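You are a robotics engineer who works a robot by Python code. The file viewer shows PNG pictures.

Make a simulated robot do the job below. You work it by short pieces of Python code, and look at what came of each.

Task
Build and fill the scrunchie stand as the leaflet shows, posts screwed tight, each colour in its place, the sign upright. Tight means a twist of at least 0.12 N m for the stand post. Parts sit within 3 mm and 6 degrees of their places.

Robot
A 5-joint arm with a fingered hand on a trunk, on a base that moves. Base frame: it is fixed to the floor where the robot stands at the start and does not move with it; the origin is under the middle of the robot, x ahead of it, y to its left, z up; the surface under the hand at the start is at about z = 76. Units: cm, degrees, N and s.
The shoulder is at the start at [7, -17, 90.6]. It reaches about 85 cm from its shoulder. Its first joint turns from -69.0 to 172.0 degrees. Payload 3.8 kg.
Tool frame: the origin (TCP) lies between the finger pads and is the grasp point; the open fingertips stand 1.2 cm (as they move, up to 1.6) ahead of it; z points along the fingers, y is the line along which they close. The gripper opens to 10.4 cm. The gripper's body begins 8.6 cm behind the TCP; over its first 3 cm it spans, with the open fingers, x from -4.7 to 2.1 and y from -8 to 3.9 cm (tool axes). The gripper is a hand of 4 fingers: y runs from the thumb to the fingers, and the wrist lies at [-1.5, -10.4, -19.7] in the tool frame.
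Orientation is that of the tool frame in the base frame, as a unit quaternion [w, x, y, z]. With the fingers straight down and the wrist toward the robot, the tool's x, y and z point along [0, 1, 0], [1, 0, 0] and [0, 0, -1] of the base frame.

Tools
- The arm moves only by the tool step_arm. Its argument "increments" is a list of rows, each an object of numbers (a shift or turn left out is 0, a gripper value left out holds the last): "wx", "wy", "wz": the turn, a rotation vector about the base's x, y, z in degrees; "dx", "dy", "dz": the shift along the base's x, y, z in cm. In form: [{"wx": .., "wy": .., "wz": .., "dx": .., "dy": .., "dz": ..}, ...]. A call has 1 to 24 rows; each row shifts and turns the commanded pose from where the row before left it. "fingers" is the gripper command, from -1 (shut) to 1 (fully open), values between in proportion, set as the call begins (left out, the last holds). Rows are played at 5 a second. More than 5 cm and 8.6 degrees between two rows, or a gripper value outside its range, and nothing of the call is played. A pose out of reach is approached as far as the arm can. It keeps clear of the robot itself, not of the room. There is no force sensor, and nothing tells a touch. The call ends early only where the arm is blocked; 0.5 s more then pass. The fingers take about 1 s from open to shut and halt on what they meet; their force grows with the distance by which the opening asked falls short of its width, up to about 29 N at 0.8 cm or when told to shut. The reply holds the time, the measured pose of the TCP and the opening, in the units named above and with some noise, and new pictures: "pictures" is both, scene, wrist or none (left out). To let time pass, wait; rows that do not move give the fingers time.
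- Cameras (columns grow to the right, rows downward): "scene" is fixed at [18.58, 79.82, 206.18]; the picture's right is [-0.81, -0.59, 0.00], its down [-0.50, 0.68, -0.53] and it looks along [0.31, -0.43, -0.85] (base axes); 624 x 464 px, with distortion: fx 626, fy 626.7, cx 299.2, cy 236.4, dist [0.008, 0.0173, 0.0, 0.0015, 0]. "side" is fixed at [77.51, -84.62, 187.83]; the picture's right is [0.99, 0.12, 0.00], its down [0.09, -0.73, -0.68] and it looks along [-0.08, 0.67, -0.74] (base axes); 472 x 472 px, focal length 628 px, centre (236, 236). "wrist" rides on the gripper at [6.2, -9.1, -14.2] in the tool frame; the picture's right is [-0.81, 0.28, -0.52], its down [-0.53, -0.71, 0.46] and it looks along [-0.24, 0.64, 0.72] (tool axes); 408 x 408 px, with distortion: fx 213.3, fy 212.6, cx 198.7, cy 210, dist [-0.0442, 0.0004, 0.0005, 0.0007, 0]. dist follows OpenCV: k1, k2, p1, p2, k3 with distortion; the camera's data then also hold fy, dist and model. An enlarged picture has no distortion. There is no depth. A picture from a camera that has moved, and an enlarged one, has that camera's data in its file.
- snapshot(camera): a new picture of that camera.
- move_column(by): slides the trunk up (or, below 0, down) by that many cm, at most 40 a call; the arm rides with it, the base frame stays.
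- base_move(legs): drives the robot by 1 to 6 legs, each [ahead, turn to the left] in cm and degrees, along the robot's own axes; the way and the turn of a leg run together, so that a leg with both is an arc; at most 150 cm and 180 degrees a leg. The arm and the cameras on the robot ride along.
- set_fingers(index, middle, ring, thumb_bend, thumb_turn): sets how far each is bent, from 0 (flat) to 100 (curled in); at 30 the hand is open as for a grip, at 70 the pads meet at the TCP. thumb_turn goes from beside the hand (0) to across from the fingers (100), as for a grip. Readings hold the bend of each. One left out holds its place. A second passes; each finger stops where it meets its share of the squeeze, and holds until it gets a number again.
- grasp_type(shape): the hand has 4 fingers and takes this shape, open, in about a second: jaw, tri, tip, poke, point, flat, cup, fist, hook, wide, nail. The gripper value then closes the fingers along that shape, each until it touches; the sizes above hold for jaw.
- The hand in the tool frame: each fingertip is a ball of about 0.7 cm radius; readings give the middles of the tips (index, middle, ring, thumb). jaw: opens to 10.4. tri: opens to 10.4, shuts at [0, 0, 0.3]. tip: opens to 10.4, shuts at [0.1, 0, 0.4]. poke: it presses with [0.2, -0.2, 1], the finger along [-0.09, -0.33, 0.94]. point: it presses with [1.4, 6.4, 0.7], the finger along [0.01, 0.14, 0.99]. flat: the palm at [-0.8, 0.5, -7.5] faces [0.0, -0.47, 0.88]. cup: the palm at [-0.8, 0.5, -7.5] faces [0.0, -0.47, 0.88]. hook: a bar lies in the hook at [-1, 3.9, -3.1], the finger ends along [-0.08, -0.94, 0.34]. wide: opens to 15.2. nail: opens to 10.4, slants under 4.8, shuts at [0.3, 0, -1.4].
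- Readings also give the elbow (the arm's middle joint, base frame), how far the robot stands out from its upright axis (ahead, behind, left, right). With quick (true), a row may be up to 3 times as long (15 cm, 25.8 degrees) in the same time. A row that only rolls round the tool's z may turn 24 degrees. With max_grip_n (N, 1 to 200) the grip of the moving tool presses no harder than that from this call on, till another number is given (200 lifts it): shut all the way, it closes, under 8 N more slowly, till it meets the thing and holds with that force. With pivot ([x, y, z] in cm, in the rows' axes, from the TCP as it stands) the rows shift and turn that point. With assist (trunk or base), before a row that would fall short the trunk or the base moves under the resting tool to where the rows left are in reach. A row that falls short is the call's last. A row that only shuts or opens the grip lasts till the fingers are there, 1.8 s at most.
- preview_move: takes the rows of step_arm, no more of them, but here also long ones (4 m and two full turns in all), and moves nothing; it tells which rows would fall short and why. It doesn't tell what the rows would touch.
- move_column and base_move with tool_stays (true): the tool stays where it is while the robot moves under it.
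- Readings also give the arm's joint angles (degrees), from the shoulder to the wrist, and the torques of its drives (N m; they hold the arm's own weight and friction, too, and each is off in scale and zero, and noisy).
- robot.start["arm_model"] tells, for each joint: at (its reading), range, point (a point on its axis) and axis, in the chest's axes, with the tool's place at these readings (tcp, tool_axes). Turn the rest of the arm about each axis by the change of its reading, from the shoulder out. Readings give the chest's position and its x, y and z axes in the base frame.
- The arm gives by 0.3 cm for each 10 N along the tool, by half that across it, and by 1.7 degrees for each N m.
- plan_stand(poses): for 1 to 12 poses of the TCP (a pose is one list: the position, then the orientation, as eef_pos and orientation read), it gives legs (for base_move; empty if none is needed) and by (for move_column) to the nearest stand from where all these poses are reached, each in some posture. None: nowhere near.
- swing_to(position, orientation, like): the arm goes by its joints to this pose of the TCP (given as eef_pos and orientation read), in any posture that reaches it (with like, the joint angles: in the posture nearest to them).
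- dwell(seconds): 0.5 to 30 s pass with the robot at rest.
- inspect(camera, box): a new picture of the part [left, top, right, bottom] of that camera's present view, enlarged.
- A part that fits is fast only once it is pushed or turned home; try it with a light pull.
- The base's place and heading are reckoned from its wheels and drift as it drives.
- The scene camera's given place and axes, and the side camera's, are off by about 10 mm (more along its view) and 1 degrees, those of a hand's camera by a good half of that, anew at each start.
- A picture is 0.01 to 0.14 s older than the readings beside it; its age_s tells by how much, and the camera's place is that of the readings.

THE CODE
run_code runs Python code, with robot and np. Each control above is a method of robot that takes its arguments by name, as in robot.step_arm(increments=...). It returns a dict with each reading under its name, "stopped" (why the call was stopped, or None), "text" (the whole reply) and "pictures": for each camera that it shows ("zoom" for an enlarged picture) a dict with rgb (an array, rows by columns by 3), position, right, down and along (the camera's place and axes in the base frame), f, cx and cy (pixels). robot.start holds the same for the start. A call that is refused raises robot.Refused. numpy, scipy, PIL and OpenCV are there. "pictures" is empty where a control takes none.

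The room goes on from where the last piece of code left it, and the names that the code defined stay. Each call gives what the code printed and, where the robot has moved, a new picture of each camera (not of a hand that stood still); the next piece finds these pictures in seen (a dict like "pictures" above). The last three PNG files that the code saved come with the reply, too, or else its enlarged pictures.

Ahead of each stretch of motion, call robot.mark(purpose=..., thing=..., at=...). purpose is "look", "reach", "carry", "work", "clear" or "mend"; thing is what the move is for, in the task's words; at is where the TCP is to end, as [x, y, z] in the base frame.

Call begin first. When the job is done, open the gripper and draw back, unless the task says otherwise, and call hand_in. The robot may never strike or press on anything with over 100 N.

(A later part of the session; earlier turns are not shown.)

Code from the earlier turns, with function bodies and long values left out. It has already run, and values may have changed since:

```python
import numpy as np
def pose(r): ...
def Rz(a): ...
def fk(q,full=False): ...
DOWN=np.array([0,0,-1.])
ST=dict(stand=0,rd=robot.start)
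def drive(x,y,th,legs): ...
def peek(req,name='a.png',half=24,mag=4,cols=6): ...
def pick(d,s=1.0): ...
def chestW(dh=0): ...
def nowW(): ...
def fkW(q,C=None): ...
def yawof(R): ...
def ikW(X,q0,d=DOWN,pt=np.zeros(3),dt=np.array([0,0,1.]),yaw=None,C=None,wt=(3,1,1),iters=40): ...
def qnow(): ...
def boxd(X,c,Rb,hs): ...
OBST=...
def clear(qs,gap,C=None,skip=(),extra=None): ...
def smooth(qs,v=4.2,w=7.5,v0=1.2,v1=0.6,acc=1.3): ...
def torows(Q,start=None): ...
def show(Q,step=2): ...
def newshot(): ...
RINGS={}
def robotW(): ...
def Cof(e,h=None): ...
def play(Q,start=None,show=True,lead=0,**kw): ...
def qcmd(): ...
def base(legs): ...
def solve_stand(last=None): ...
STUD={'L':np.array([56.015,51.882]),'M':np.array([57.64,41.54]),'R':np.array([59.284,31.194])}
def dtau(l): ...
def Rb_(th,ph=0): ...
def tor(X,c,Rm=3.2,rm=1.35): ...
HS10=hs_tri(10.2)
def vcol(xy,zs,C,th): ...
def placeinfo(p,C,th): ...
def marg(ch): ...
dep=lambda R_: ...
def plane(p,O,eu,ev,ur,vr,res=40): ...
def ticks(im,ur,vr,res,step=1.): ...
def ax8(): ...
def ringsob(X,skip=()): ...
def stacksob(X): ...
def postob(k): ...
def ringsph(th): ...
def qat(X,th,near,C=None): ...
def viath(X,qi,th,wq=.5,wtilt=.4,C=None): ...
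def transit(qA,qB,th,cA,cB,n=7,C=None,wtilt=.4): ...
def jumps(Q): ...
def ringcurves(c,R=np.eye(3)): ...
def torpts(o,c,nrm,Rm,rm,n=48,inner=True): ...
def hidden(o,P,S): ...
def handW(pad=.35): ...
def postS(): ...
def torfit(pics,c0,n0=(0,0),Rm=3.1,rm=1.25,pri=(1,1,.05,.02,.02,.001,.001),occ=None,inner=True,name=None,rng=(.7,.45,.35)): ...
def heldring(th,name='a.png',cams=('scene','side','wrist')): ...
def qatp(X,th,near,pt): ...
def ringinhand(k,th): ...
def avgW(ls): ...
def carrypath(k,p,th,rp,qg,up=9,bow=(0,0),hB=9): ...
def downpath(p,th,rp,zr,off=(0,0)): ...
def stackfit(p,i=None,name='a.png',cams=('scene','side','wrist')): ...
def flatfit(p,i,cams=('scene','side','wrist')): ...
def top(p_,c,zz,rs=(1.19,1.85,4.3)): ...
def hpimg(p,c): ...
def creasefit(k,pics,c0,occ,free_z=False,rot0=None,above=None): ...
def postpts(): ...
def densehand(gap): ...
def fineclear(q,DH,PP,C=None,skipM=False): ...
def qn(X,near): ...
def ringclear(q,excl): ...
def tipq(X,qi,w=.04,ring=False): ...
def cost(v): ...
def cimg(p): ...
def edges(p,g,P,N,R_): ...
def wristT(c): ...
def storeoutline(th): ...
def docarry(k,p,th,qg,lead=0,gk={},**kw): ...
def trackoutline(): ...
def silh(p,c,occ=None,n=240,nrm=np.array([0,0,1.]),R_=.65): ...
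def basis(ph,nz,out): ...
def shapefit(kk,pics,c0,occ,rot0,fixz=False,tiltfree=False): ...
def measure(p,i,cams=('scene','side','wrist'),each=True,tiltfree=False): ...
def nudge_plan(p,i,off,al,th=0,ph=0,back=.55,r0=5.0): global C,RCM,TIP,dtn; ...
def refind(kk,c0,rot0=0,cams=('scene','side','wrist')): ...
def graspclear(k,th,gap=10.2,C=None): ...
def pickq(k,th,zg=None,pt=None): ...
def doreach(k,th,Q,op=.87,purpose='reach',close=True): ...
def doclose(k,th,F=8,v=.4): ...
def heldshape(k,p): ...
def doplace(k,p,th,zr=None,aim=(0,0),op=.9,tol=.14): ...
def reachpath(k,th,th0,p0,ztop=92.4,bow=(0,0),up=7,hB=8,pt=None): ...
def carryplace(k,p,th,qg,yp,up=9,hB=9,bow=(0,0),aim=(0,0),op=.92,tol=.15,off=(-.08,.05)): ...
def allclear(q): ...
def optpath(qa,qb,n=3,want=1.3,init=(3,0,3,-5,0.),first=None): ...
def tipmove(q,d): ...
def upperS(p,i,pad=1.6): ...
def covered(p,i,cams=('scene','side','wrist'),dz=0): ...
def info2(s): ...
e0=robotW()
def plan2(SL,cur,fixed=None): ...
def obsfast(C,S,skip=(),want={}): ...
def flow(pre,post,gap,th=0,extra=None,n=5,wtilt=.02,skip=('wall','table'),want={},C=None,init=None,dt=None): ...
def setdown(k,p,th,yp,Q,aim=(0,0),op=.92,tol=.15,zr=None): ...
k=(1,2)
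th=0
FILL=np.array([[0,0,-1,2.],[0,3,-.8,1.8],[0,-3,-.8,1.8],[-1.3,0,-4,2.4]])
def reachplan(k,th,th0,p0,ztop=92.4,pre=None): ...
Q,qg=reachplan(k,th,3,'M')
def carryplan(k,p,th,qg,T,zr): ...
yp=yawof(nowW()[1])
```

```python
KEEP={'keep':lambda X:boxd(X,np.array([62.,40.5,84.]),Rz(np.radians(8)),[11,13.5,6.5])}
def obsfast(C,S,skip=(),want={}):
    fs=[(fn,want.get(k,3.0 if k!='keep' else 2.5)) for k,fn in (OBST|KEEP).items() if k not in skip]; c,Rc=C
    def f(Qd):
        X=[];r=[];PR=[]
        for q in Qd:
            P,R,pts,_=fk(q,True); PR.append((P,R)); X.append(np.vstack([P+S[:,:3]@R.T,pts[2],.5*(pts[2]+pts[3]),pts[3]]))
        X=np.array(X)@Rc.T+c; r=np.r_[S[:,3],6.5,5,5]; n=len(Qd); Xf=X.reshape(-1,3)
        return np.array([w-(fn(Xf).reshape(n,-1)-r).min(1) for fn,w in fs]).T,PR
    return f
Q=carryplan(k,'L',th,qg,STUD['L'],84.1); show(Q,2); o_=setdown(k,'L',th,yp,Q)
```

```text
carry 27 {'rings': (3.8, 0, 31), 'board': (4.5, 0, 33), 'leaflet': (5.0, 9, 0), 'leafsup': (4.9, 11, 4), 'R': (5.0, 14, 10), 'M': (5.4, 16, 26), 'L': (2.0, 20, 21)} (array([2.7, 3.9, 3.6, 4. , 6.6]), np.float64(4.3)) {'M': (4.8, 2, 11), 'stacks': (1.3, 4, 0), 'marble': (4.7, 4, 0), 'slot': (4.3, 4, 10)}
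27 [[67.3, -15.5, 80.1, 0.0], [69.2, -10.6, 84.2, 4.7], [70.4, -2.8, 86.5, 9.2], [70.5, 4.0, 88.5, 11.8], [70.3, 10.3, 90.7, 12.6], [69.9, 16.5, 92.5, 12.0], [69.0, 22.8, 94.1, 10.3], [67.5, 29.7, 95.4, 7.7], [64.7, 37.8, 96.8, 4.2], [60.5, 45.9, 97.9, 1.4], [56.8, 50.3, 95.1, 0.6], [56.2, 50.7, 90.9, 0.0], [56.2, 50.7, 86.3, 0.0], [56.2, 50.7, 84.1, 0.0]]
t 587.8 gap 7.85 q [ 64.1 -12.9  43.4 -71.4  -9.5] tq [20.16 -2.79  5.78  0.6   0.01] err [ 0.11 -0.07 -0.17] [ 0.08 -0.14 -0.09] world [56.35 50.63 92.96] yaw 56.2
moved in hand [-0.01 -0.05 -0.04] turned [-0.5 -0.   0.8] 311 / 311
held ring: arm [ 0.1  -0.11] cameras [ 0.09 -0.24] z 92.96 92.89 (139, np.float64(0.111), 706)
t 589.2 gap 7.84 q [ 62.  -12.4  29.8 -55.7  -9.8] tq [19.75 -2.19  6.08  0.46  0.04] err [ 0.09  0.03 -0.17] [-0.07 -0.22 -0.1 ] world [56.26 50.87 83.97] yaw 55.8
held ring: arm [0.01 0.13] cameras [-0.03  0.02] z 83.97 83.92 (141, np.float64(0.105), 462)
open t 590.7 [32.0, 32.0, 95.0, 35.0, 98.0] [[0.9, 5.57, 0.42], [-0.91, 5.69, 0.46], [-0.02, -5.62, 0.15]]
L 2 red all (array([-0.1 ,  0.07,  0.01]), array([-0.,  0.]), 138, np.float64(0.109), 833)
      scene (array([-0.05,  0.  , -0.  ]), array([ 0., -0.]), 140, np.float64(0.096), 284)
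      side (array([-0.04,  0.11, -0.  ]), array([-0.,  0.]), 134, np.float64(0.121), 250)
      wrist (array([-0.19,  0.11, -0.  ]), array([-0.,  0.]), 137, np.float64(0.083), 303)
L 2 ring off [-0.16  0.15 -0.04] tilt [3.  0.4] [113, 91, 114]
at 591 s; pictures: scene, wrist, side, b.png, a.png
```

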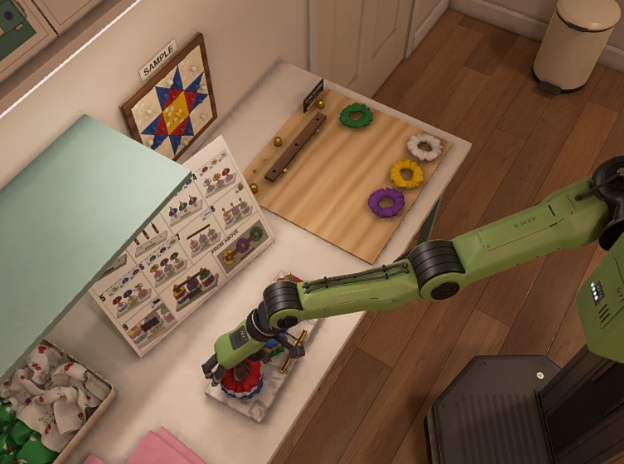

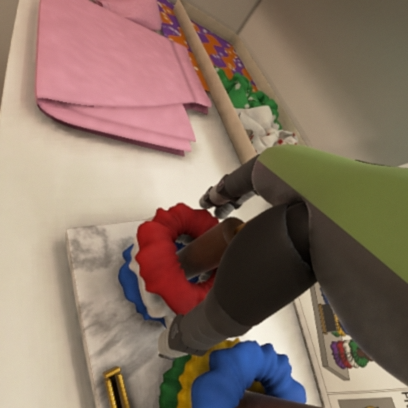

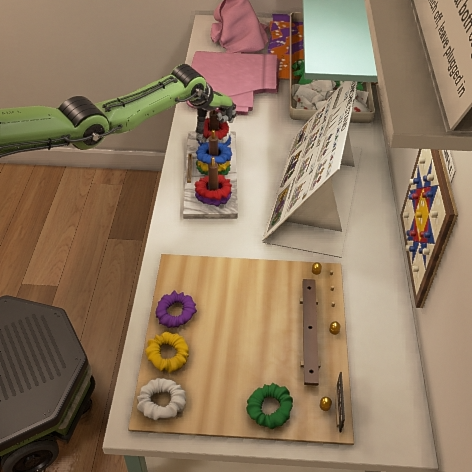

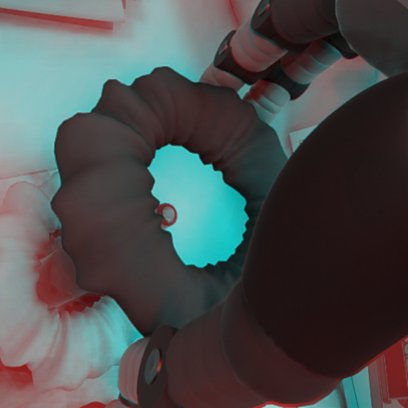

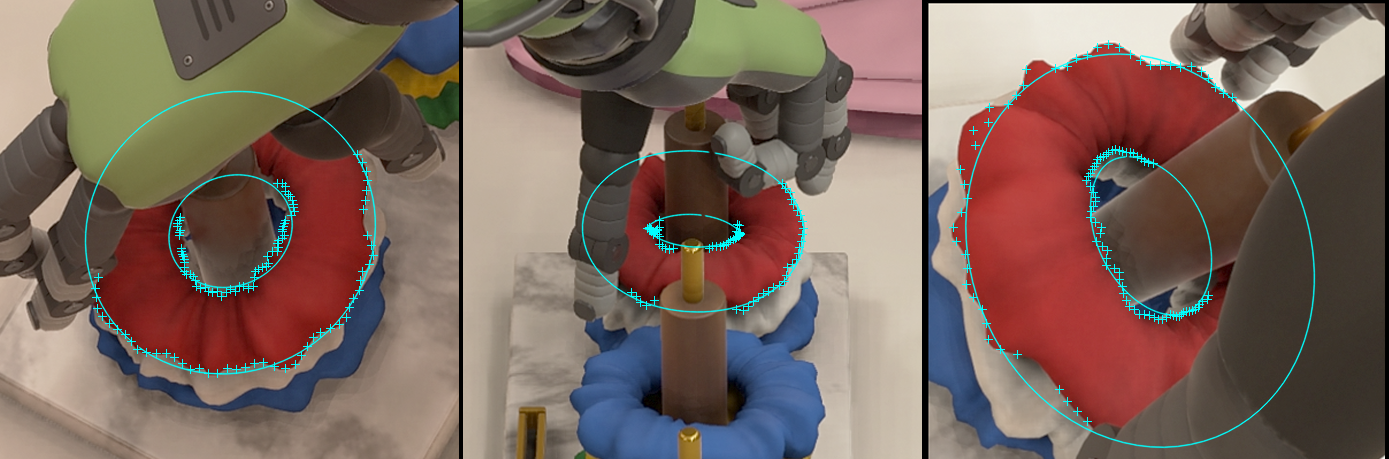

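```python
REM=[(0,3),(0,2),(0,1),(2,3)]; THS2=[-4,-2,0,2,4,6,8]
for t in np.arange(14,39,1.):
    s=(e0[0],e0[1],t,118.6); pk,pl=info2(s)
    print(t,' '.join('%s:%s'%(k,[(th,round(pk[k,th][1]),len(pk[k,th][0])) for th in THS2 if (k,th) in pk][::2]) for k in REM),' '.join('%s:%s'%(p,[th for th in THS2 if (p,th) in pl]) for p in 'LMR'))
```

```text
14.0 (0, 3):[(-4, 17, 0), (0, 16, 0), (4, 16, 0), (8, 16, 0)] (0, 2):[(-4, 21, 0), (0, 20, 0), (4, 20, 0), (8, 21, 0)] (0, 1):[(-4, 24, 0), (0, 24, 0), (4, 24, 0), (8, 24, 0)] (2, 3):[] L:[] M:[] R:[]
15.0 (0, 3):[(-4, 16, 0), (0, 15, 0), (4, 14, 0), (8, 15, 0)] (0, 2):[(-4, 20, 0), (0, 19, 0), (4, 19, 0), (8, 20, 0)] (0, 1):[(-4, 23, 0), (0, 23, 0), (4, 23, 0), (8, 24, 0)] (2, 3):[] L:[] M:[] R:[]
16.0 (0, 3):[(-4, 14, 0), (0, 13, 0), (4, 13, 0), (8, 13, 0)] (0, 2):[(-4, 19, 0), (0, 18, 0), (4, 18, 0), (8, 19, 0)] (0, 1):[(-4, 23, 0), (0, 23, 0), (4, 23, 0), (8, 23, 0)] (2, 3):[] L:[] M:[] R:[]
17.0 (0, 3):[(-4, 12, 0), (0, 11, 0), (4, 11, 0), (8, 11, 1)] (0, 2):[(-4, 18, 0), (0, 17, 0), (4, 17, 0), (8, 18, 0)] (0, 1):[(-4, 22, 0), (0, 22, 0), (4, 22, 0), (8, 23, 0)] (2, 3):[] L:[] M:[] R:[]
18.0 (0, 3):[(-4, 11, 0), (0, 9, 0), (4, 9, 0), (8, 9, 1)] (0, 2):[(-4, 17, 0), (0, 16, 0), (4, 16, 0), (8, 17, 0)] (0, 1):[(-4, 22, 0), (0, 22, 0), (4, 22, 0), (8, 22, 0)] (2, 3):[] L:[] M:[] R:[0, 2, 4, 6, 8]
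19.0 (0, 3):[(-4, 8, 0), (0, 7, 0), (4, 7, 1), (8, 7, 1)] (0, 2):[(-4, 16, 0), (0, 15, 0), (4, 15, 0), (8, 15, 0)] (0, 1):[(-4, 21, 0), (0, 21, 0), (4, 21, 0), (8, 22, 0)] (2, 3):[] L:[] M:[] R:[-4, -2, 0, 2, 4, 6, 8]
20.0 (0, 3):[(-4, 6, 0), (0, 5, 1), (4, 4, 1), (8, 5, 1)] (0, 2):[(-4, 14, 0), (0, 14, 0), (4, 14, 0), (8, 14, 0)] (0, 1):[(-4, 21, 0), (0, 20, 0), (4, 20, 0), (8, 21, 0)] (2, 3):[] L:[] M:[] R:[-4, -2, 0, 2, 4, 6, 8]
21.0 (0, 3):[] (0, 2):[(-4, 13, 0), (0, 12, 0), (4, 12, 0), (8, 13, 0)] (0, 1):[(-4, 20, 0), (0, 20, 0), (4, 20, 0), (8, 20, 0)] (2, 3):[] L:[] M:[] R:[-4, -2, 0, 2, 4, 6, 8]
22.0 (0, 3):[] (0, 2):[(-4, 11, 0), (0, 11, 0), (4, 10, 0), (8, 11, 0)] (0, 1):[(-4, 19, 0), (0, 19, 0), (4, 19, 0), (8, 20, 0)] (2, 3):[] L:[] M:[] R:[-4, -2, 0, 2, 4, 6, 8]
23.0 (0, 3):[] (0, 2):[(-4, 10, 0), (0, 9, 0), (4, 9, 0), (8, 9, 0)] (0, 1):[(-4, 19, 0), (0, 18, 0), (4, 18, 0), (8, 19, 0)] (2, 3):[] L:[] M:[] R:[-4, -2, 0, 2, 4, 6, 8]
24.0 (0, 3):[] (0, 2):[(-4, 8, 0), (0, 7, 0), (4, 7, 0), (8, 7, 0)] (0, 1):[(-4, 18, 0), (0, 17, 0), (4, 17, 0), (8, 18, 0)] (2, 3):[] L:[] M:[] R:[-4, -2, 0, 2, 4, 6, 8]
25.0 (0, 3):[] (0, 2):[(-4, 6, 0), (0, 5, 0), (4, 4, 0), (8, 5, 0)] (0, 1):[(-4, 17, 0), (0, 16, 0), (4, 16, 0), (8, 17, 0)] (2, 3):[] L:[] M:[0, 2, 4, 6, 8] R:[-4, -2, 0, 2, 4, 6, 8]
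26.0 (0, 3):[] (0, 2):[] (0, 1):[(-4, 16, 0), (0, 15, 0), (4, 15, 0), (8, 16, 0)] (2, 3):[] L:[] M:[-4, -2, 0, 2, 4, 6, 8] R:[-4, -2, 0, 2, 4, 6, 8]
27.0 (0, 3):[] (0, 2):[] (0, 1):[(-4, 15, 0), (0, 14, 0), (4, 14, 0), (8, 15, 0)] (2, 3):[(8, 13, 0)] L:[] M:[-4, -2, 0, 2, 4, 6, 8] R:[-4, -2, 0, 2, 4, 6, 8]
28.0 (0, 3):[] (0, 2):[] (0, 1):[(-4, 13, 0), (0, 13, 0), (4, 13, 0), (8, 13, 0)] (2, 3):[(8, 16, 0)] L:[] M:[-4, -2, 0, 2, 4, 6, 8] R:[-4, -2, 0, 2, 4, 6, 8]
29.0 (0, 3):[] (0, 2):[] (0, 1):[(-4, 12, 0), (0, 11, 0), (4, 11, 0), (8, 12, 0)] (2, 3):[(6, 13, 0)] L:[] M:[-4, -2, 0, 2, 4, 6, 8] R:[-4, -2, 0, 2, 4, 6, 8]
30.0 (0, 3):[] (0, 2):[] (0, 1):[(-4, 11, 0), (0, 10, 0), (4, 10, 0), (8, 11, 0)] (2, 3):[(6, 15, 0)] L:[] M:[-4, -2, 0, 2, 4, 6, 8] R:[-4, -2, 0, 2, 4, 6, 8]
31.0 (0, 3):[] (0, 2):[] (0, 1):[(-4, 9, 0), (0, 8, 0), (4, 8, 0), (8, 9, 0)] (2, 3):[(6, 16, 0)] L:[] M:[-4, -2, 0, 2, 4, 6, 8] R:[-4, -2, 0, 2, 4, 6, 8]
32.0 (0, 3):[] (0, 2):[] (0, 1):[(-4, 7, 0), (0, 6, 0), (4, 6, 0), (8, 7, 0)] (2, 3):[(6, 17, 0)] L:[] M:[-4, -2, 0, 2, 4, 6, 8] R:[-4, -2, 0, 2, 4, 6, 8]
33.0 (0, 3):[] (0, 2):[] (0, 1):[(-4, 5, 0), (0, 4, 0), (4, 4, 0), (8, 5, 0)] (2, 3):[(4, 14, 0), (8, 20, 0)] L:[] M:[-4, -2, 0, 2, 4, 6, 8] R:[-4, -2, 0, 2, 4, 6, 8]
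34.0 (0, 3):[] (0, 2):[] (0, 1):[] (2, 3):[(4, 14, 0), (8, 20, 0)] L:[6, 8] M:[-4, -2, 0, 2, 4, 6, 8] R:[-4, -2, 0, 2, 4, 6, 8]
35.0 (0, 3):[] (0, 2):[] (0, 1):[] (2, 3):[(4, 14, 0), (8, 20, 0)] L:[-4, -2, 0, 2, 4, 6, 8] M:[-4, -2, 0, 2, 4, 6, 8] R:[-4, -2, 0, 2, 4, 6, 8]
36.0 (0, 3):[] (0, 2):[] (0, 1):[] (2, 3):[(2, 11, 0), (6, 17, 0)] L:[-4, -2, 0, 2, 4, 6, 8] M:[-4, -2, 0, 2, 4, 6, 8] R:[-4, -2, 0, 2, 4, 6, 8]
37.0 (0, 3):[] (0, 2):[] (0, 1):[] (2, 3):[(4, 13, 0), (8, 19, 0)] L:[-4, -2, 0, 2, 4, 6, 8] M:[-4, -2, 0, 2, 4, 6, 8] R:[-4, -2, 0, 2, 4, 6, 8]
38.0 (0, 3):[] (0, 2):[] (0, 1):[] (2, 3):[(6, 15, 0)] L:[-4, -2, 0, 2, 4, 6, 8] M:[-4, -2, 0, 2, 4, 6, 8] R:[-4, -2, 0, 2, 4, 6, 8]
at 591 s; pictures: none, as the robot has not moved
```

```python
def prereach(k,th,th0,p0,Cn,zpre=84.5):
    """arm path, before a base move, to the posture that stands over scrunchie k afterwards"""
    o=vcol(RINGS[k]['c'],[78.3,82.],Cn,th); q1=max(o,key=marg)[1][1]; qb=viath([*RINGS[k]['c'],zpre],q1,th,wtilt=.15,C=Cn)
    q=qcmd(); pre=[q]; P=fkW(q)[0]
    for z_ in np.linspace(P[2],92.4,3)[1:]: q=qat([P[0],P[1],z_],th0,q); pre.append(q)
    A,B=fkW(pre[-1])[0],fkW(qb)[0]; qe=qb+(qb-pre[-1])*.02
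    init=np.array([viath(fkW(pre[-1]+(qb-pre[-1])*s)[0]*[1,1,0]+[0,0,(A[2]+(B[2]-A[2])*s**2.5)+3*np.sin(np.pi*s)**.5],pre[-1]+(qb-pre[-1])*s,th,wtilt=.02) for s in(.12,.29,.5,.71,.88)])
    qs=flow(pre,[qb,qe],10.2,th,FILL,want=dict(rings=2.8,bar=2.5,board=5.5,leaflet=3.5),init=init)[:-1]
    Q=smooth(qs,v=4.8,w=8.4,v0=1.4,v1=1.2,acc=1.5); n0=int(np.argmax([fkW(u)[0][2]>91.9 for u in Q]))
    c1=clear(Q[n0:],10.2,skip=('table',),extra=FILL); print('reach',len(Q),c1,jumps(Q)); assert min(c1.get(n,(9,))[0] for n in('L','M','R','leaflet','leafsup') if n!=p0)>1.4; return Q
def sweepclear(q,legs,gap,extra=None,skip=('table',)):
    e=robotW(); out={}
    for i in range(len(legs)):
        for s in np.linspace(0,1,13):
            for k_,v in clear([q],gap,Cof(drive(*drive(*e,legs[:i]),[np.array(legs[i])*s])),extra=extra,skip=skip).items():
                if v[0]<out.get(k_,(9,))[0]: out[k_]=(v[0],i,round(s,2),v[2])
    return out
e0=robotW(); k=(0,3); th=-1; hd=18.8; Q=prereach(k,th,0,'L',Cof((e0[0],e0[1],hd))); show(Q,2); legs=[[0,hd-e0[2]-.35]]; sw=sweepclear(Q[-1],legs,10.2); print(sw); assert all(v[0]>2 for v in sw.values())
robot.mark(purpose='reach',thing='white scrunchie',at=[*RINGS[k]['c'].round(1).tolist(),78.3])
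r=play(Q,start=ST['cmd'],fingers=1.0); r=base(legs); print(robotW(),nowW()[0]); newshot()
print(peek(dict(wrist=['hole1','hole2','hole3','brdNR','brdNL','brdFL'],scene=['Hs1','Hs2','Hs3','Hs4'],side=['Hs1','Hs2','Hs3','Hs4']),half=32,mag=3,cols=7))
```

```text
reach 19 {'M': (3.7, 1, 10), 'L': (1.7, 0, 19), 'R': (3.5, 4, 10), 'rings': (4.6, 16, 10)} (array([4.8, 3.9, 5.4, 6.6, 7.2]), np.float64(5.9))
19 [[56.3, 50.9, 86.2, 0.2], [57.1, 50.0, 93.8, 0.2], [62.3, 42.6, 95.5, 1.8], [65.3, 34.0, 94.9, 5.8], [66.5, 26.7, 94.7, 8.6], [66.6, 19.9, 93.3, 10.7], [66.1, 12.9, 90.5, 11.0], [65.6, 4.9, 87.1, 7.7], [65.1, -2.2, 84.8, 2.6], [64.6, -6.2, 84.5, 1.2]]
{'rings': (3.9, 0, np.float64(0.25), 10)}
t 595.0 gap 10.3 q [  19.7   39.6   94.4 -108.9   75.8] tq [ 9.97 10.37  3.74  0.09 -0.02] err [-0.   -0.1   0.04] [-0.07  0.13 -0.03] world [64.58 -6.26 84.52] yaw -51.1
t 596.5 None [-2.67, 5.36, 17.7] [-2.9, 5.56, 118.55]
(np.float64(-3.1017100416773373), np.float64(5.15487688010761), np.float64(18.771653174185513)) [ 57.652 -26.807  84.44 ]
['wr:hole2', 'wr:brdNR', 'sc:Hs1', 'sc:Hs2', 'sc:Hs3', 'sc:Hs4', 'si:Hs1', 'si:Hs2', 'si:Hs3', 'si:Hs4']
at 597 s; pictures: scene, wrist, side, a.png
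```

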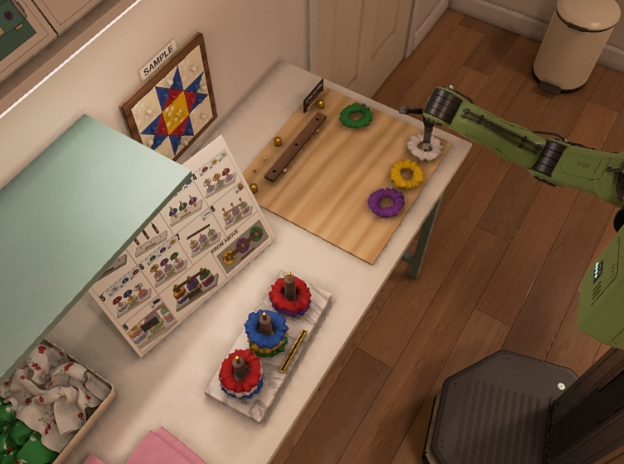

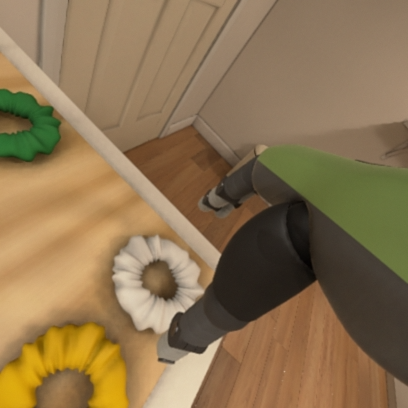

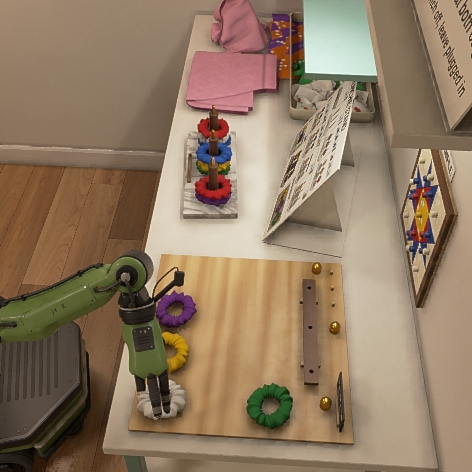

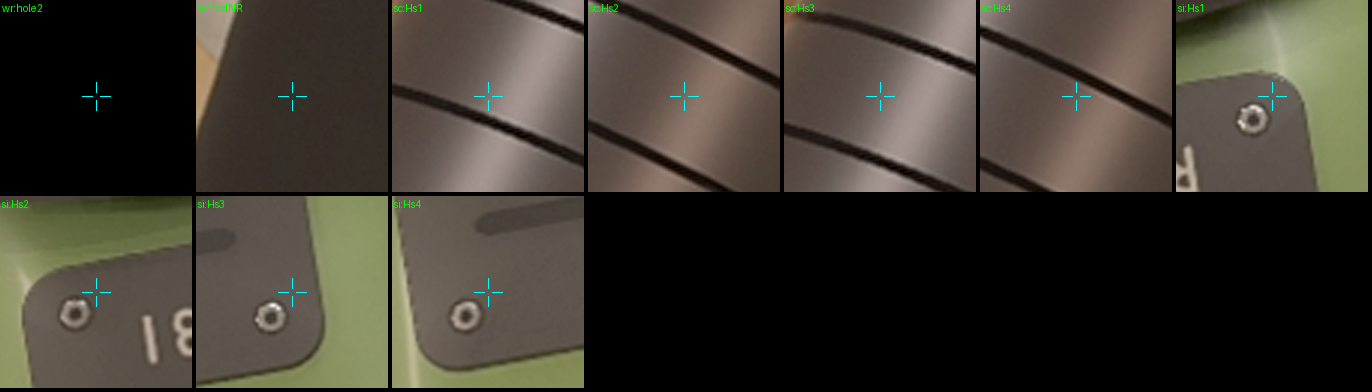

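```python
pick({'si:Hs1':(-20,22),'si:Hs2':(-21,21),'si:Hs3':(-22,25),'si:Hs4':(-23,23)},.8); solve_stand(); print(robotW(),nowW()[0])
refind(k,RINGS[k]['c'],0,('wrist',)); refind((0,2),RINGS[0,2]['c'],0,('wrist',))
for t_ in(-3,-1,0,2): print(t_,graspclear(k,t_),[(round(c[0][0]),round(marg(c),1)) for c in placeinfo('R',chestW(),t_)])
```

```text
stand 6 [-0.49  0.51] 0.93 change [-0.   -0.28] resid max 0.5 Hs3 shot [-0. -0.  0.]
(np.float64(-3.151419804681569), np.float64(5.058330412076628), np.float64(18.59949364434006)) [ 57.506 -27.086  84.44 ]
(0, 3) [ 57.66 -26.68] [169] (array([-0.01,  0.02, -0.  ]), array([ 0., -0.]), 0, np.float64(0.097), 456) moved [0.02 0.08]
(0, 2) [ 56.85 -16.29] [108] (array([0.08, 0.07, 0.  ]), array([0., 0.]), -2, np.float64(0.097), 274) moved [ 0.05 -0.01]
-3 (-60, {(0, 2): 0.79}) [(52, np.float64(4.4))]
-1 (-63, {(0, 2): 0.51}) [(49, np.float64(4.6))]
0 (-65, {(0, 2): 0.39}) [(48, np.float64(4.7))]
2 (-68, {(0, 2): 0.18}) [(45, np.float64(4.9))]
at 597 s; pictures: 1061_zoom.png, 1062_zoom.png
```

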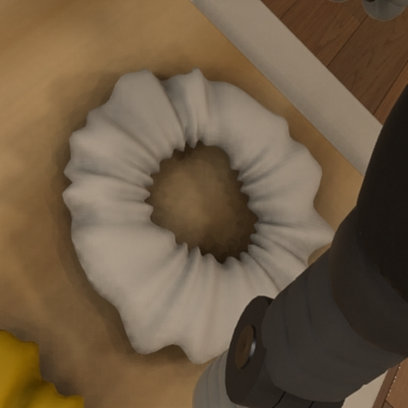

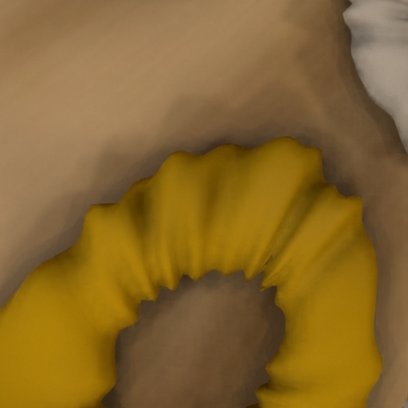

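```python
th=-1; ST['tgt']=k; qg=pickq(k,th); Q=smooth([qnow()]+qg[::-1],v=3,v0=1.2,v1=.6); ST['cmd']=pose(ST['rd']); show(Q,1)
doreach(k,th,Q,op=1.0); yp=yawof(nowW()[1]); storeoutline(th)
Q=carryplan(k,'R',th,qg,STUD['R'],84.1); show(Q,2); print(robot.preview_move(increments=torows(Q,ST['cmd'])[:24])['text'][:80]); o_=setdown(k,'R',th,yp,Q)
```

```text
4 [[57.6, -26.8, 82.8, 0.9], [57.6, -26.7, 80.7, 1.0], [57.6, -26.7, 79.2, 1.0], [57.6, -26.7, 78.3, 1.0]]
t 598.4 gap 10.3 q [ 15.5  37.2  89.  -97.5  73.6] tq [ 9.81 10.36  4.77  0.04  0.1 ] err [ 0.32 -0.19  0.07] [0.07 0.19 0.  ] world [ 57.95 -26.93  78.38] yaw -63.3
[[0.91, 5.41, 0.37], [-0.87, 5.99, 0.39], [0.03, -5.92, 0.21]] [32.0, 30.0, 95.0, 33.0, 97.0]
closed t 599.5 8.55 [38.0, 38.0, 98.0, 37.0, 98.0] [[0.94, 4.76, 0.54], [-0.81, 4.89, 0.41], [-2.5, -0.67, -6.02], [-0.01, -4.73, 0.4]]
in hand [-0.2   0.09  0.33]
carry 24 {'rings': (3.0, 0, 10), 'board': (4.7, 0, 33), 'R': (2.1, 17, 32), 'M': (5.8, 17, 21)} (array([3.7, 4.3, 2.9, 5.8, 7. ]), np.float64(4.5)) {'M': (4.5, 4, 2), 'stacks': (1.5, 4, 4), 'marble': (5.0, 4, 0)}
24 [[57.9, -26.0, 83.0, 0.8], [60.1, -18.3, 86.5, 5.0], [61.7, -11.5, 88.7, 7.3], [62.8, -5.2, 90.5, 7.4], [63.6, 1.0, 92.0, 6.5], [63.9, 7.5, 93.3, 5.0], [63.5, 14.9, 94.8, 2.8], [62.0, 23.4, 96.5, 1.0], [59.6, 29.3, 95.1, 1.3], [59.0, 30.1, 91.2, 1.0], [59.0, 30.1, 86.6, 1.0], [59.0, 30.1, 84.4, 1.0]]
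would fall short: row 21, 22, 23, 24 (row 21: the arm would meet the robot's bod
t 604.2 gap 8.46 q [ 47.2 -18.1  71.  -84.4 -22.3] tq [16.59 -4.05  5.08  0.42  0.12] err [ 0.12 -0.15  5.76] [-0.03 -0.09  0.57] world [59.08 29.98 90.19] yaw 50.2
t: 604.2
eef_pos: [59.73, 29.47, 90.19]
orientation: [0.009, 0.348, 0.938, -0.003]
finger_gap: 8.46
shape: tri
bend: [39.0, 38.0, 100.0, 37.0, 98.0]
fingertips: [[0.93, 4.86, 0.31], [-0.81, 4.89, 0.41], [-2.5, -0.32, -6.65], [0.06, -4.75, 0.35]]
joint angles: [47.2, -18.1, 0.0, 71.0, 0.0, -84.4, -22.3]
joint torques: [16.59, -4.05, 0.11, 5.08, -0.08, 0.42, 0.12]
elbow: [30.13, 9.37, 98.77]
out of reach, approached as far as the arm can: row 21 (row 21: the arm would meet the robot's body; short by 1.5 cm and 0.0 degrees)
joints allow a turn about the tool's z of: [0.0, 0.0]
trunk travel left (down, up): [-63.8, 30.2]
robot x, y, heading: [-2.67, 5.36, 17.7]
stands out: [74.1, 27.2, 30.9, 30.9]
chest position: [-2.91, 5.56, 118.55]
chest axes: [[0.9526, 0.3043, -0.0001], [-0.3043, 0.9526, 0.0], [0.0001, 0.0, 1.0]]
moved in hand [ 0.05 -0.04 -0.12] turned [-0.   1.2  0.3] 288 / 300
held ring: arm [ 0.05 -0.15] cameras [-0.03  0.12] z 89.99 89.83 (112, np.float64(0.172), 696)
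open t 605.5 [32.0, 32.0, 96.0, 32.0, 97.0] [[0.88, 5.41, 0.42], [-0.91, 5.7, 0.43], [0.0, -5.64, 0.22]]
R 2 white all (array([ 0.05, -0.04,  0.01]), array([-0., -0.]), 114, np.float64(0.137), 992)
      scene (array([ 0.05, -0.04, -0.  ]), array([-0.,  0.]), 112, np.float64(0.122), 347)
      side (array([ 0.05,  0.01, -0.  ]), array([ 0., -0.]), 114, np.float64(0.163), 350)
      wrist (array([ 0.02, -0.12, -0.  ]), array([0., 0.]), 116, np.float64(0.123), 296)
R 2 ring off [ 0.04  0.09 -0.16] tilt [0.7 2. ] [142, 140, 109]
at 606 s; pictures: scene, wrist, side, b.png, a.png
```

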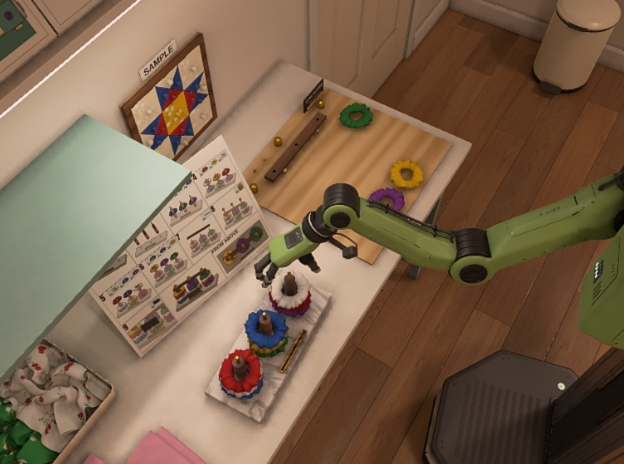

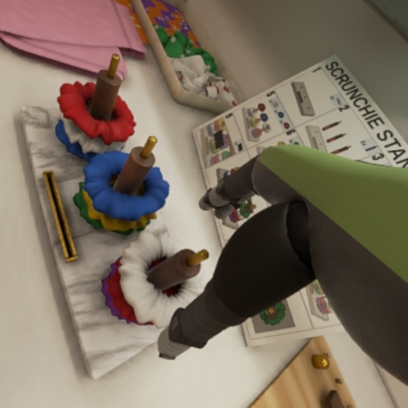

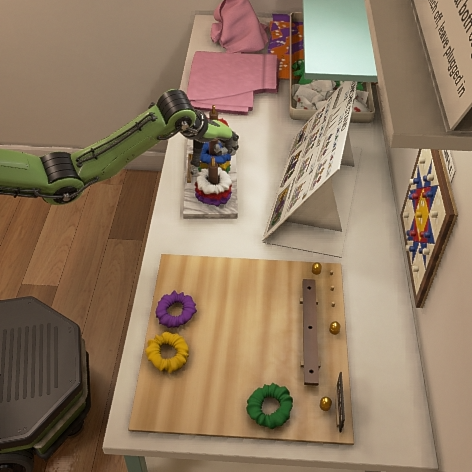

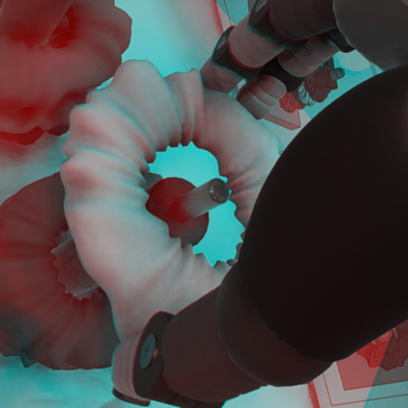

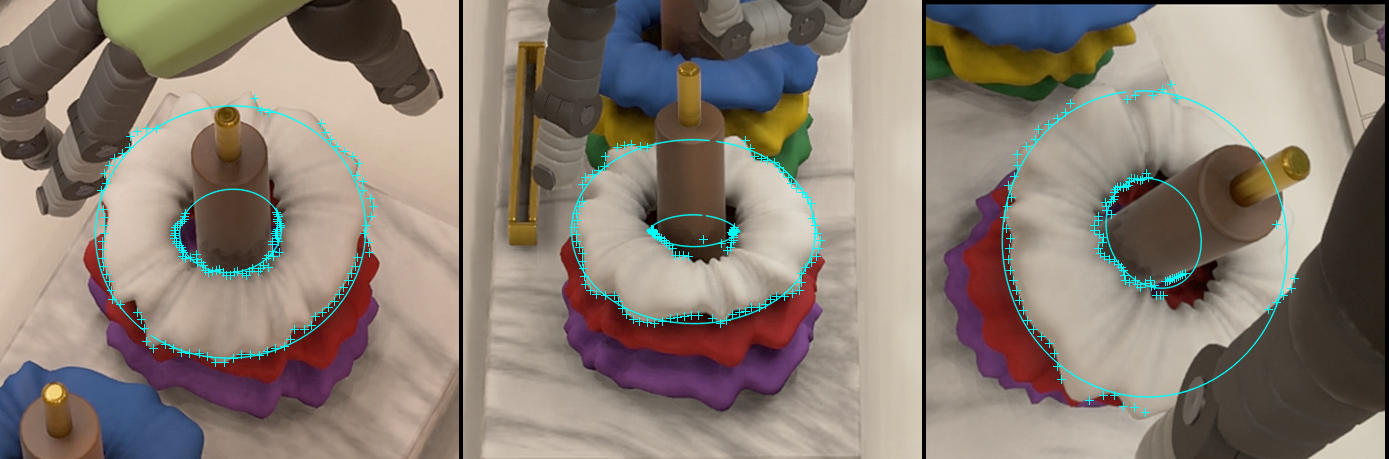

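```python
_play0=play
def play(Q,start=None,show=True,lead=0,check=True,**kw):
    if check:
        rows=torows(Q,start)
        pv=robot.preview_move(increments=rows[:24])['text']; assert pv.startswith('every row'),pv
        if len(rows)>24:
            pv=robot.preview_move(increments=torows(np.vstack([Q[:-1][::2],Q[-1:]]),start)[:24])['text']; assert pv.startswith('every row'),pv
    r=_play0(Q,start,show,lead,**kw)
    assert 'out of reach' not in r['text'] and not r['stopped'],'fell short or stopped'
    return r
ST['cmd']=pose(ST['rd'])
for p,i in(('R',0),('R',1)): covered(p,i); covered(p,i,('scene',)); covered(p,i,('side',))
k=(0,2); th=0; print(graspclear(k,th))
q=qnow(); P=fkW(q)[0]; pre=[q,qat(P+[0,0,1.2],-1,q),qat(P+[0,0,2.4],-1,q)]; Q,qg=reachplan(k,th,-1,'R',pre=pre); show(Q,2); print(robot.preview_move(increments=torows(Q,ST['cmd'])[:24])['text'][:80])
```

```text
R 0 purple [0.09 0.24] rot 80 0.17 [57, 112, 25]
R 0 purple [-0.22 -0.26] rot 72 0.2 [47]
R 0 purple [-0.02  0.26] rot 82 0.14 [108]
R 1 red [ 0.02 -0.05] rot 134 0.1 [93, 127, 51]
R 1 red [ 0.01 -0.08] rot 131 0.07 [93]
R 1 red [ 0.11 -0.01] rot 134 0.08 [122]
(-34, {})
reach 16 {'R': (0.2, 0, 19), 'rings': (2.8, 15, 21), 'board': (0.4, 15, 0)} {} (array([4.4, 5.1, 4.1, 4.5, 7.8]), np.float64(4.8))
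16 [[60.1, 27.5, 94.4, 1.0], [61.5, 18.8, 93.2, 4.0], [61.5, 11.3, 91.4, 6.7], [60.8, 4.3, 89.8, 7.9], [59.6, -3.1, 88.0, 7.1], [57.8, -11.7, 85.3, 3.4], [56.9, -16.3, 81.3, 0.0], [56.9, -16.2, 78.3, 0.0]]
every row is in reach
fingertips at the last pose, as now bent (base frame): [[6
at 606 s; pictures: scene, wrist, side, 1086_zoom.png, 1087_zoom.png, 1088_zoom.png
```

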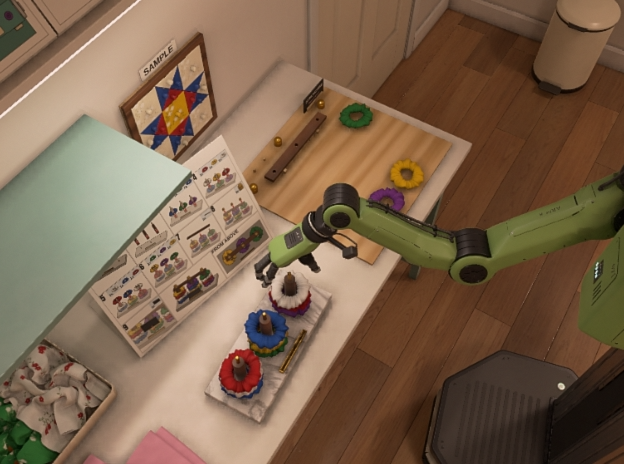

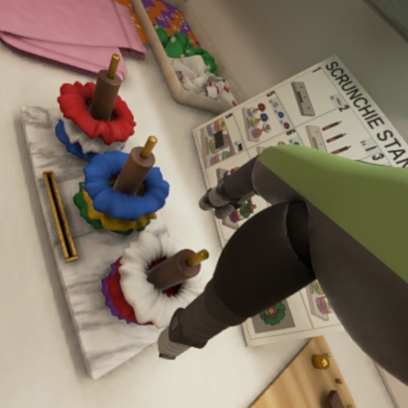

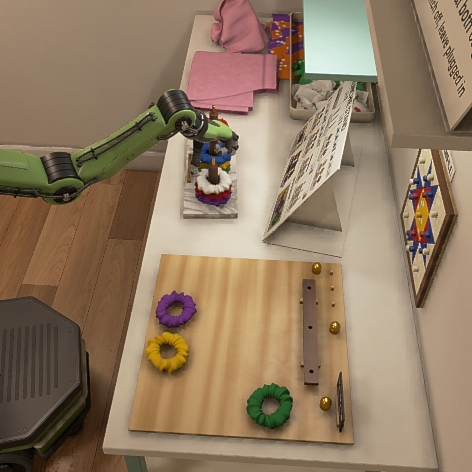

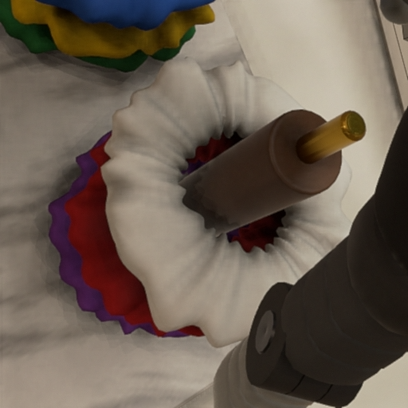

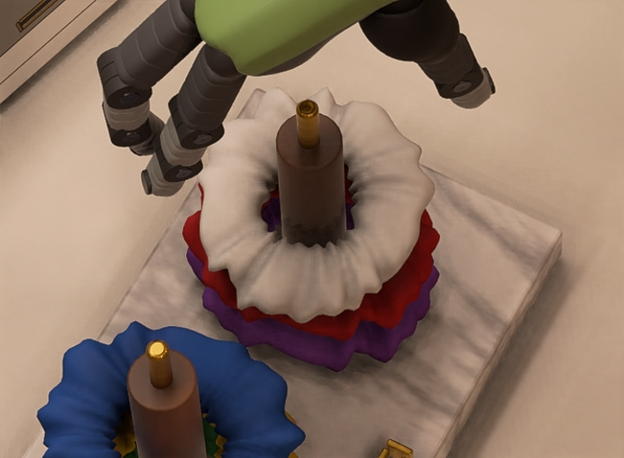

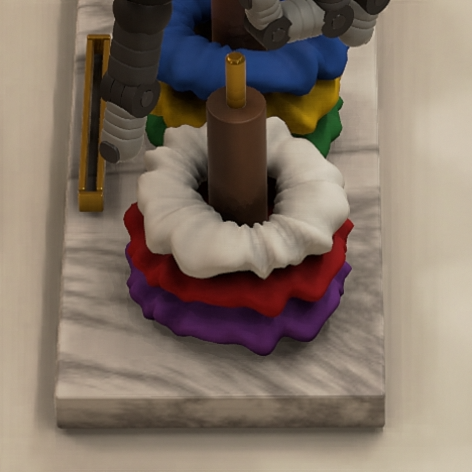

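```python
doreach(k,th,Q,op=1.0); yp=yawof(nowW()[1]); storeoutline(th)
def precarry(k,p,th,qg,Cn,legs,zh=95.5):
    """arm path, before a base move, to the posture that stands over post p afterwards"""
    q=max(placeinfo(p,Cn,th),key=marg)[-1][1]; qb,ep,et,_=ikW([*STUD[p],zh],q,DOWN,pt=ST['rp'],dt=Rb_(th).T@DOWN,C=Cn,wt=(5,1,1)); qa=qg[2]
    A,B=fkW(qa)[0],fkW(qb)[0]; init=np.array([viath(fkW(qa+(qb-qa)*s)[0]*[1,1,0]+[0,0,(B[2]+(A[2]-B[2])*(1-s)**2.2)+1*np.sin(np.pi*s)**.5],qa+(qb-qa)*s,th,wtilt=.02) for s in(.12,.29,.5,.71,.88)])
    qs=flow(qg,[qb,qb+(qb-qa)*.02],8.4,th,np.vstack([ringsph(th),FILL[3:]]),wtilt=.04,want=dict(rings=2.5,bar=2.5,board=4.,leaflet=3.5),init=init)[:-1]
    Q=smooth(qs,v=4.8,w=8.4,v0=1.1,v1=1.2,acc=1.6); cl=clear(Q[1:],8.4,extra=ringsph(th),skip=('table',)); sw=sweepclear(Q[-1],legs,8.4,ringsph(th)); print(len(Q),cl,jumps(Q),sw)
    assert min(c_.get(n,(9,))[0] for c_ in(cl,sw) for n in('L','M','R','leaflet','leafsup'))>1.5; return Q
e0=robotW(); hd=37.; legs=[[0,hd-e0[2]+.35]]; Q=precarry(k,'L',th,qg,Cof((e0[0],e0[1],hd)),legs); show(Q,2)
robot.mark(purpose='carry',thing='yellow scrunchie',at=[*STUD['L'].round(1).tolist(),86.3])
r=play(Q,start=ST['cmd']); r=base(legs); print(robotW(),nowW()[0],r['fingertips']); newshot()
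print(peek(dict(wrist=['bNL','bFL'],scene=['Hs1','Hs2','Hs3','Hs4'],side=['Hs1','Hs2','Hs3','Hs4']),half=32,mag=3,cols=7))
```

```text
t 609.2 gap 10.22 q [ 10.6  29.2 102.7 -90.8  53. ] tq [9.56 7.13 5.05 0.29 0.  ] err [-0.13 -0.06 -0.05] [-0.    0.26 -0.04] world [ 56.75 -16.28  78.25] yaw -34.0
[[0.86, 5.92, 0.3], [-0.88, 5.99, 0.41], [0.01, -5.9, 0.13]] [30.0, 30.0, 95.0, 30.0, 97.0]
closed t 610.5 7.94 [41.0, 40.0, 99.0, 38.0, 99.0] [[0.91, 4.6, 0.39], [-0.92, 4.6, 0.37], [-2.42, -0.61, -6.19], [-0.01, -4.87, 0.27]]
in hand [ 0.14 -0.09  0.18]
14 {'rings': (3.6, 0, 25), 'board': (5.0, 0, 32), 'leaflet': (5.0, 8, 4), 'leafsup': (4.4, 8, 0), 'R': (5.4, 12, 25)} (array([5.8, 4.6, 8.1, 6.2, 7.7]), np.float64(9.9)) {'R': (4.5, 0, np.float64(0.17), 10), 'M': (3.2, 0, np.float64(0.58), 26), 'L': (3.0, 0, np.float64(0.83), 22)}
14 [[57.3, -15.5, 83.4, 0.6], [61.5, -8.0, 87.1, 4.8], [65.9, 0.2, 89.0, 6.0], [69.2, 8.9, 90.7, 5.1], [70.3, 18.1, 92.8, 3.1], [69.1, 25.8, 94.6, 1.2], [67.8, 29.7, 95.7, 0.0]]
t 613.9 gap 8.05 q [ 67.1 -13.1  42.4 -73.4  -8.4] tq [19.06 -2.51  6.04  0.44  0.05] err [-0.    0.05 -0.05] [-0.    0.   -0.08] world [67.77 29.75 95.63] yaw 37.4
t 615.6 None [-2.87, 5.73, 36.2] [-3.05, 5.48, 118.57]
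(np.float64(-3.3001079863935483), np.float64(4.975917884999822), np.float64(37.225895371042256)) [56.204 51.003 95.63 ] [[0.91, 4.6, 0.39], [-0.92, 4.6, 0.37], [-2.46, -0.44, -6.55], [-0.01, -4.88, 0.27]]
['wr:bNL', 'wr:bFL', 'sc:Hs1', 'sc:Hs2', 'sc:Hs3', 'sc:Hs4', 'si:Hs1', 'si:Hs2', 'si:Hs3', 'si:Hs4']
at 616 s; pictures: scene, wrist, side, a.png
```

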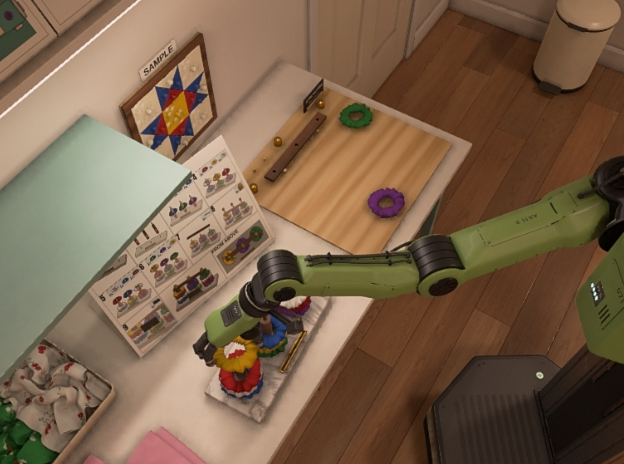

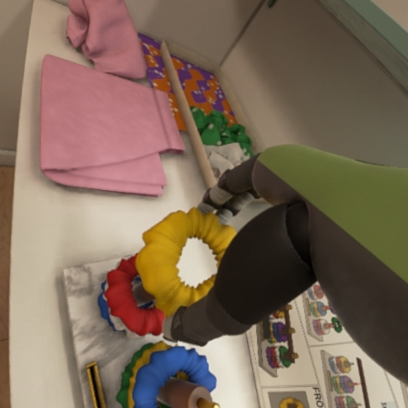

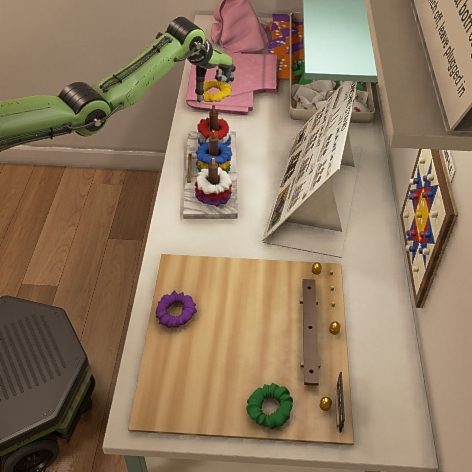

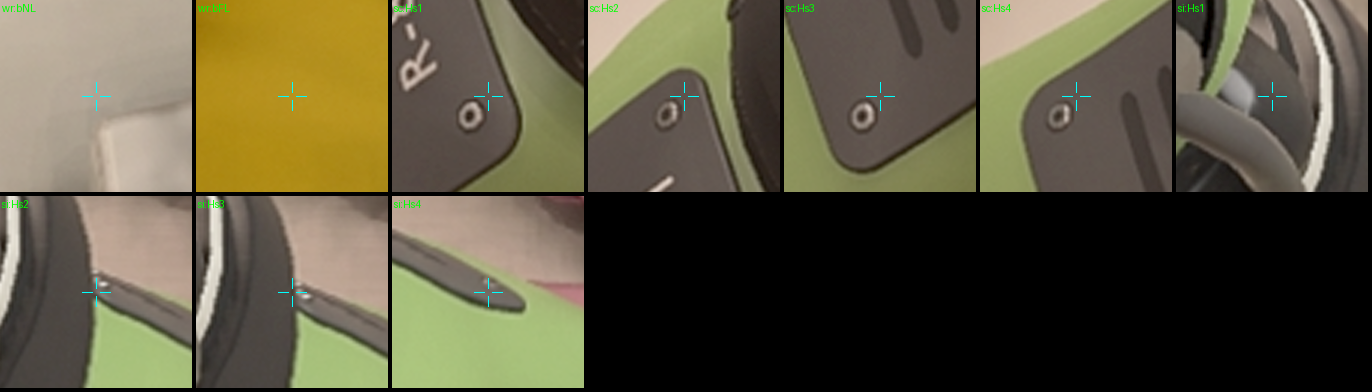

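```python
pick({'sc:Hs1':(-19,19),'sc:Hs2':(-17,17),'sc:Hs3':(-18,20),'sc:Hs4':(-17,20),'wr:bNL':(2,25,2.5)},.8); solve_stand(); print(robotW(),nowW()[0])
o_=setdown(k,'L',th,yp,None)
```

```text
stand 7 [-0.48  0.77] 0.95 change [0.02 0.26] resid max 0.5 Hs2 shot [0.   0.   0.01]
(np.float64(-3.2784537867683277), np.float64(5.20766524266964), np.float64(37.24765249166441)) [56.208 51.257 95.63 ]
moved in hand [-0.03  0.02  0.06] turned [-1.3 -1.8 -0. ] 289 / 294
held ring: arm [-0.15  0.46] cameras [-0.15  0.42] z 95.4 95.48 (92, np.float64(0.158), 703)
t 617.8 gap 8.05 q [ 61.6 -12.3  35.6 -61.2  -9.8] tq [19.75 -3.37  6.31  0.53  0.23] err [ 0.02  0.19 -0.07] [-0.03 -0.11  0.23] world [56.29 51.03 86.46] yaw 56.0
held ring: arm [-0.06  0.23] cameras [-0.07  0.06] z 86.22 86.38 (92, np.float64(0.106), 543)
t 618.3 gap 8.05 q [ 61.1 -12.3  36.5 -61.7  -9.9] tq [19.64 -1.36  5.75  0.57  0.07] err [-0.1   0.04 -0.09] [-0.03 -0.11  0.32] world [56.23 50.76 86.39] yaw 56.0
held ring: arm [-0.13 -0.04] cameras [-0.11 -0.07] z 86.15 86.36 (92, np.float64(0.104), 524)
open t 619.7 [32.0, 32.0, 95.0, 34.0, 97.0] [[0.9, 5.7, 0.35], [-0.86, 5.76, 0.42], [0.09, -5.9, 0.18]]
L 3 yellow all (array([-0.16, -0.09,  0.15]), array([-0.,  0.]), 93, np.float64(0.121), 878)
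      scene (array([-0.15, -0.08,  0.  ]), array([-0., -0.]), 93, np.float64(0.11), 306)
      side (array([-0.1 ,  0.02, -0.  ]), array([-0.,  0.]), 92, np.float64(0.14), 281)
      wrist (array([-0.24, -0.16, -0.  ]), array([0., 0.]), 90, np.float64(0.111), 286)
L 3 ring off [-0.03 -0.38  0.08] tilt [-3.1  0.9] [110, 110, 111]
at 620 s; pictures: scene, wrist, side, b.png, a.png
```

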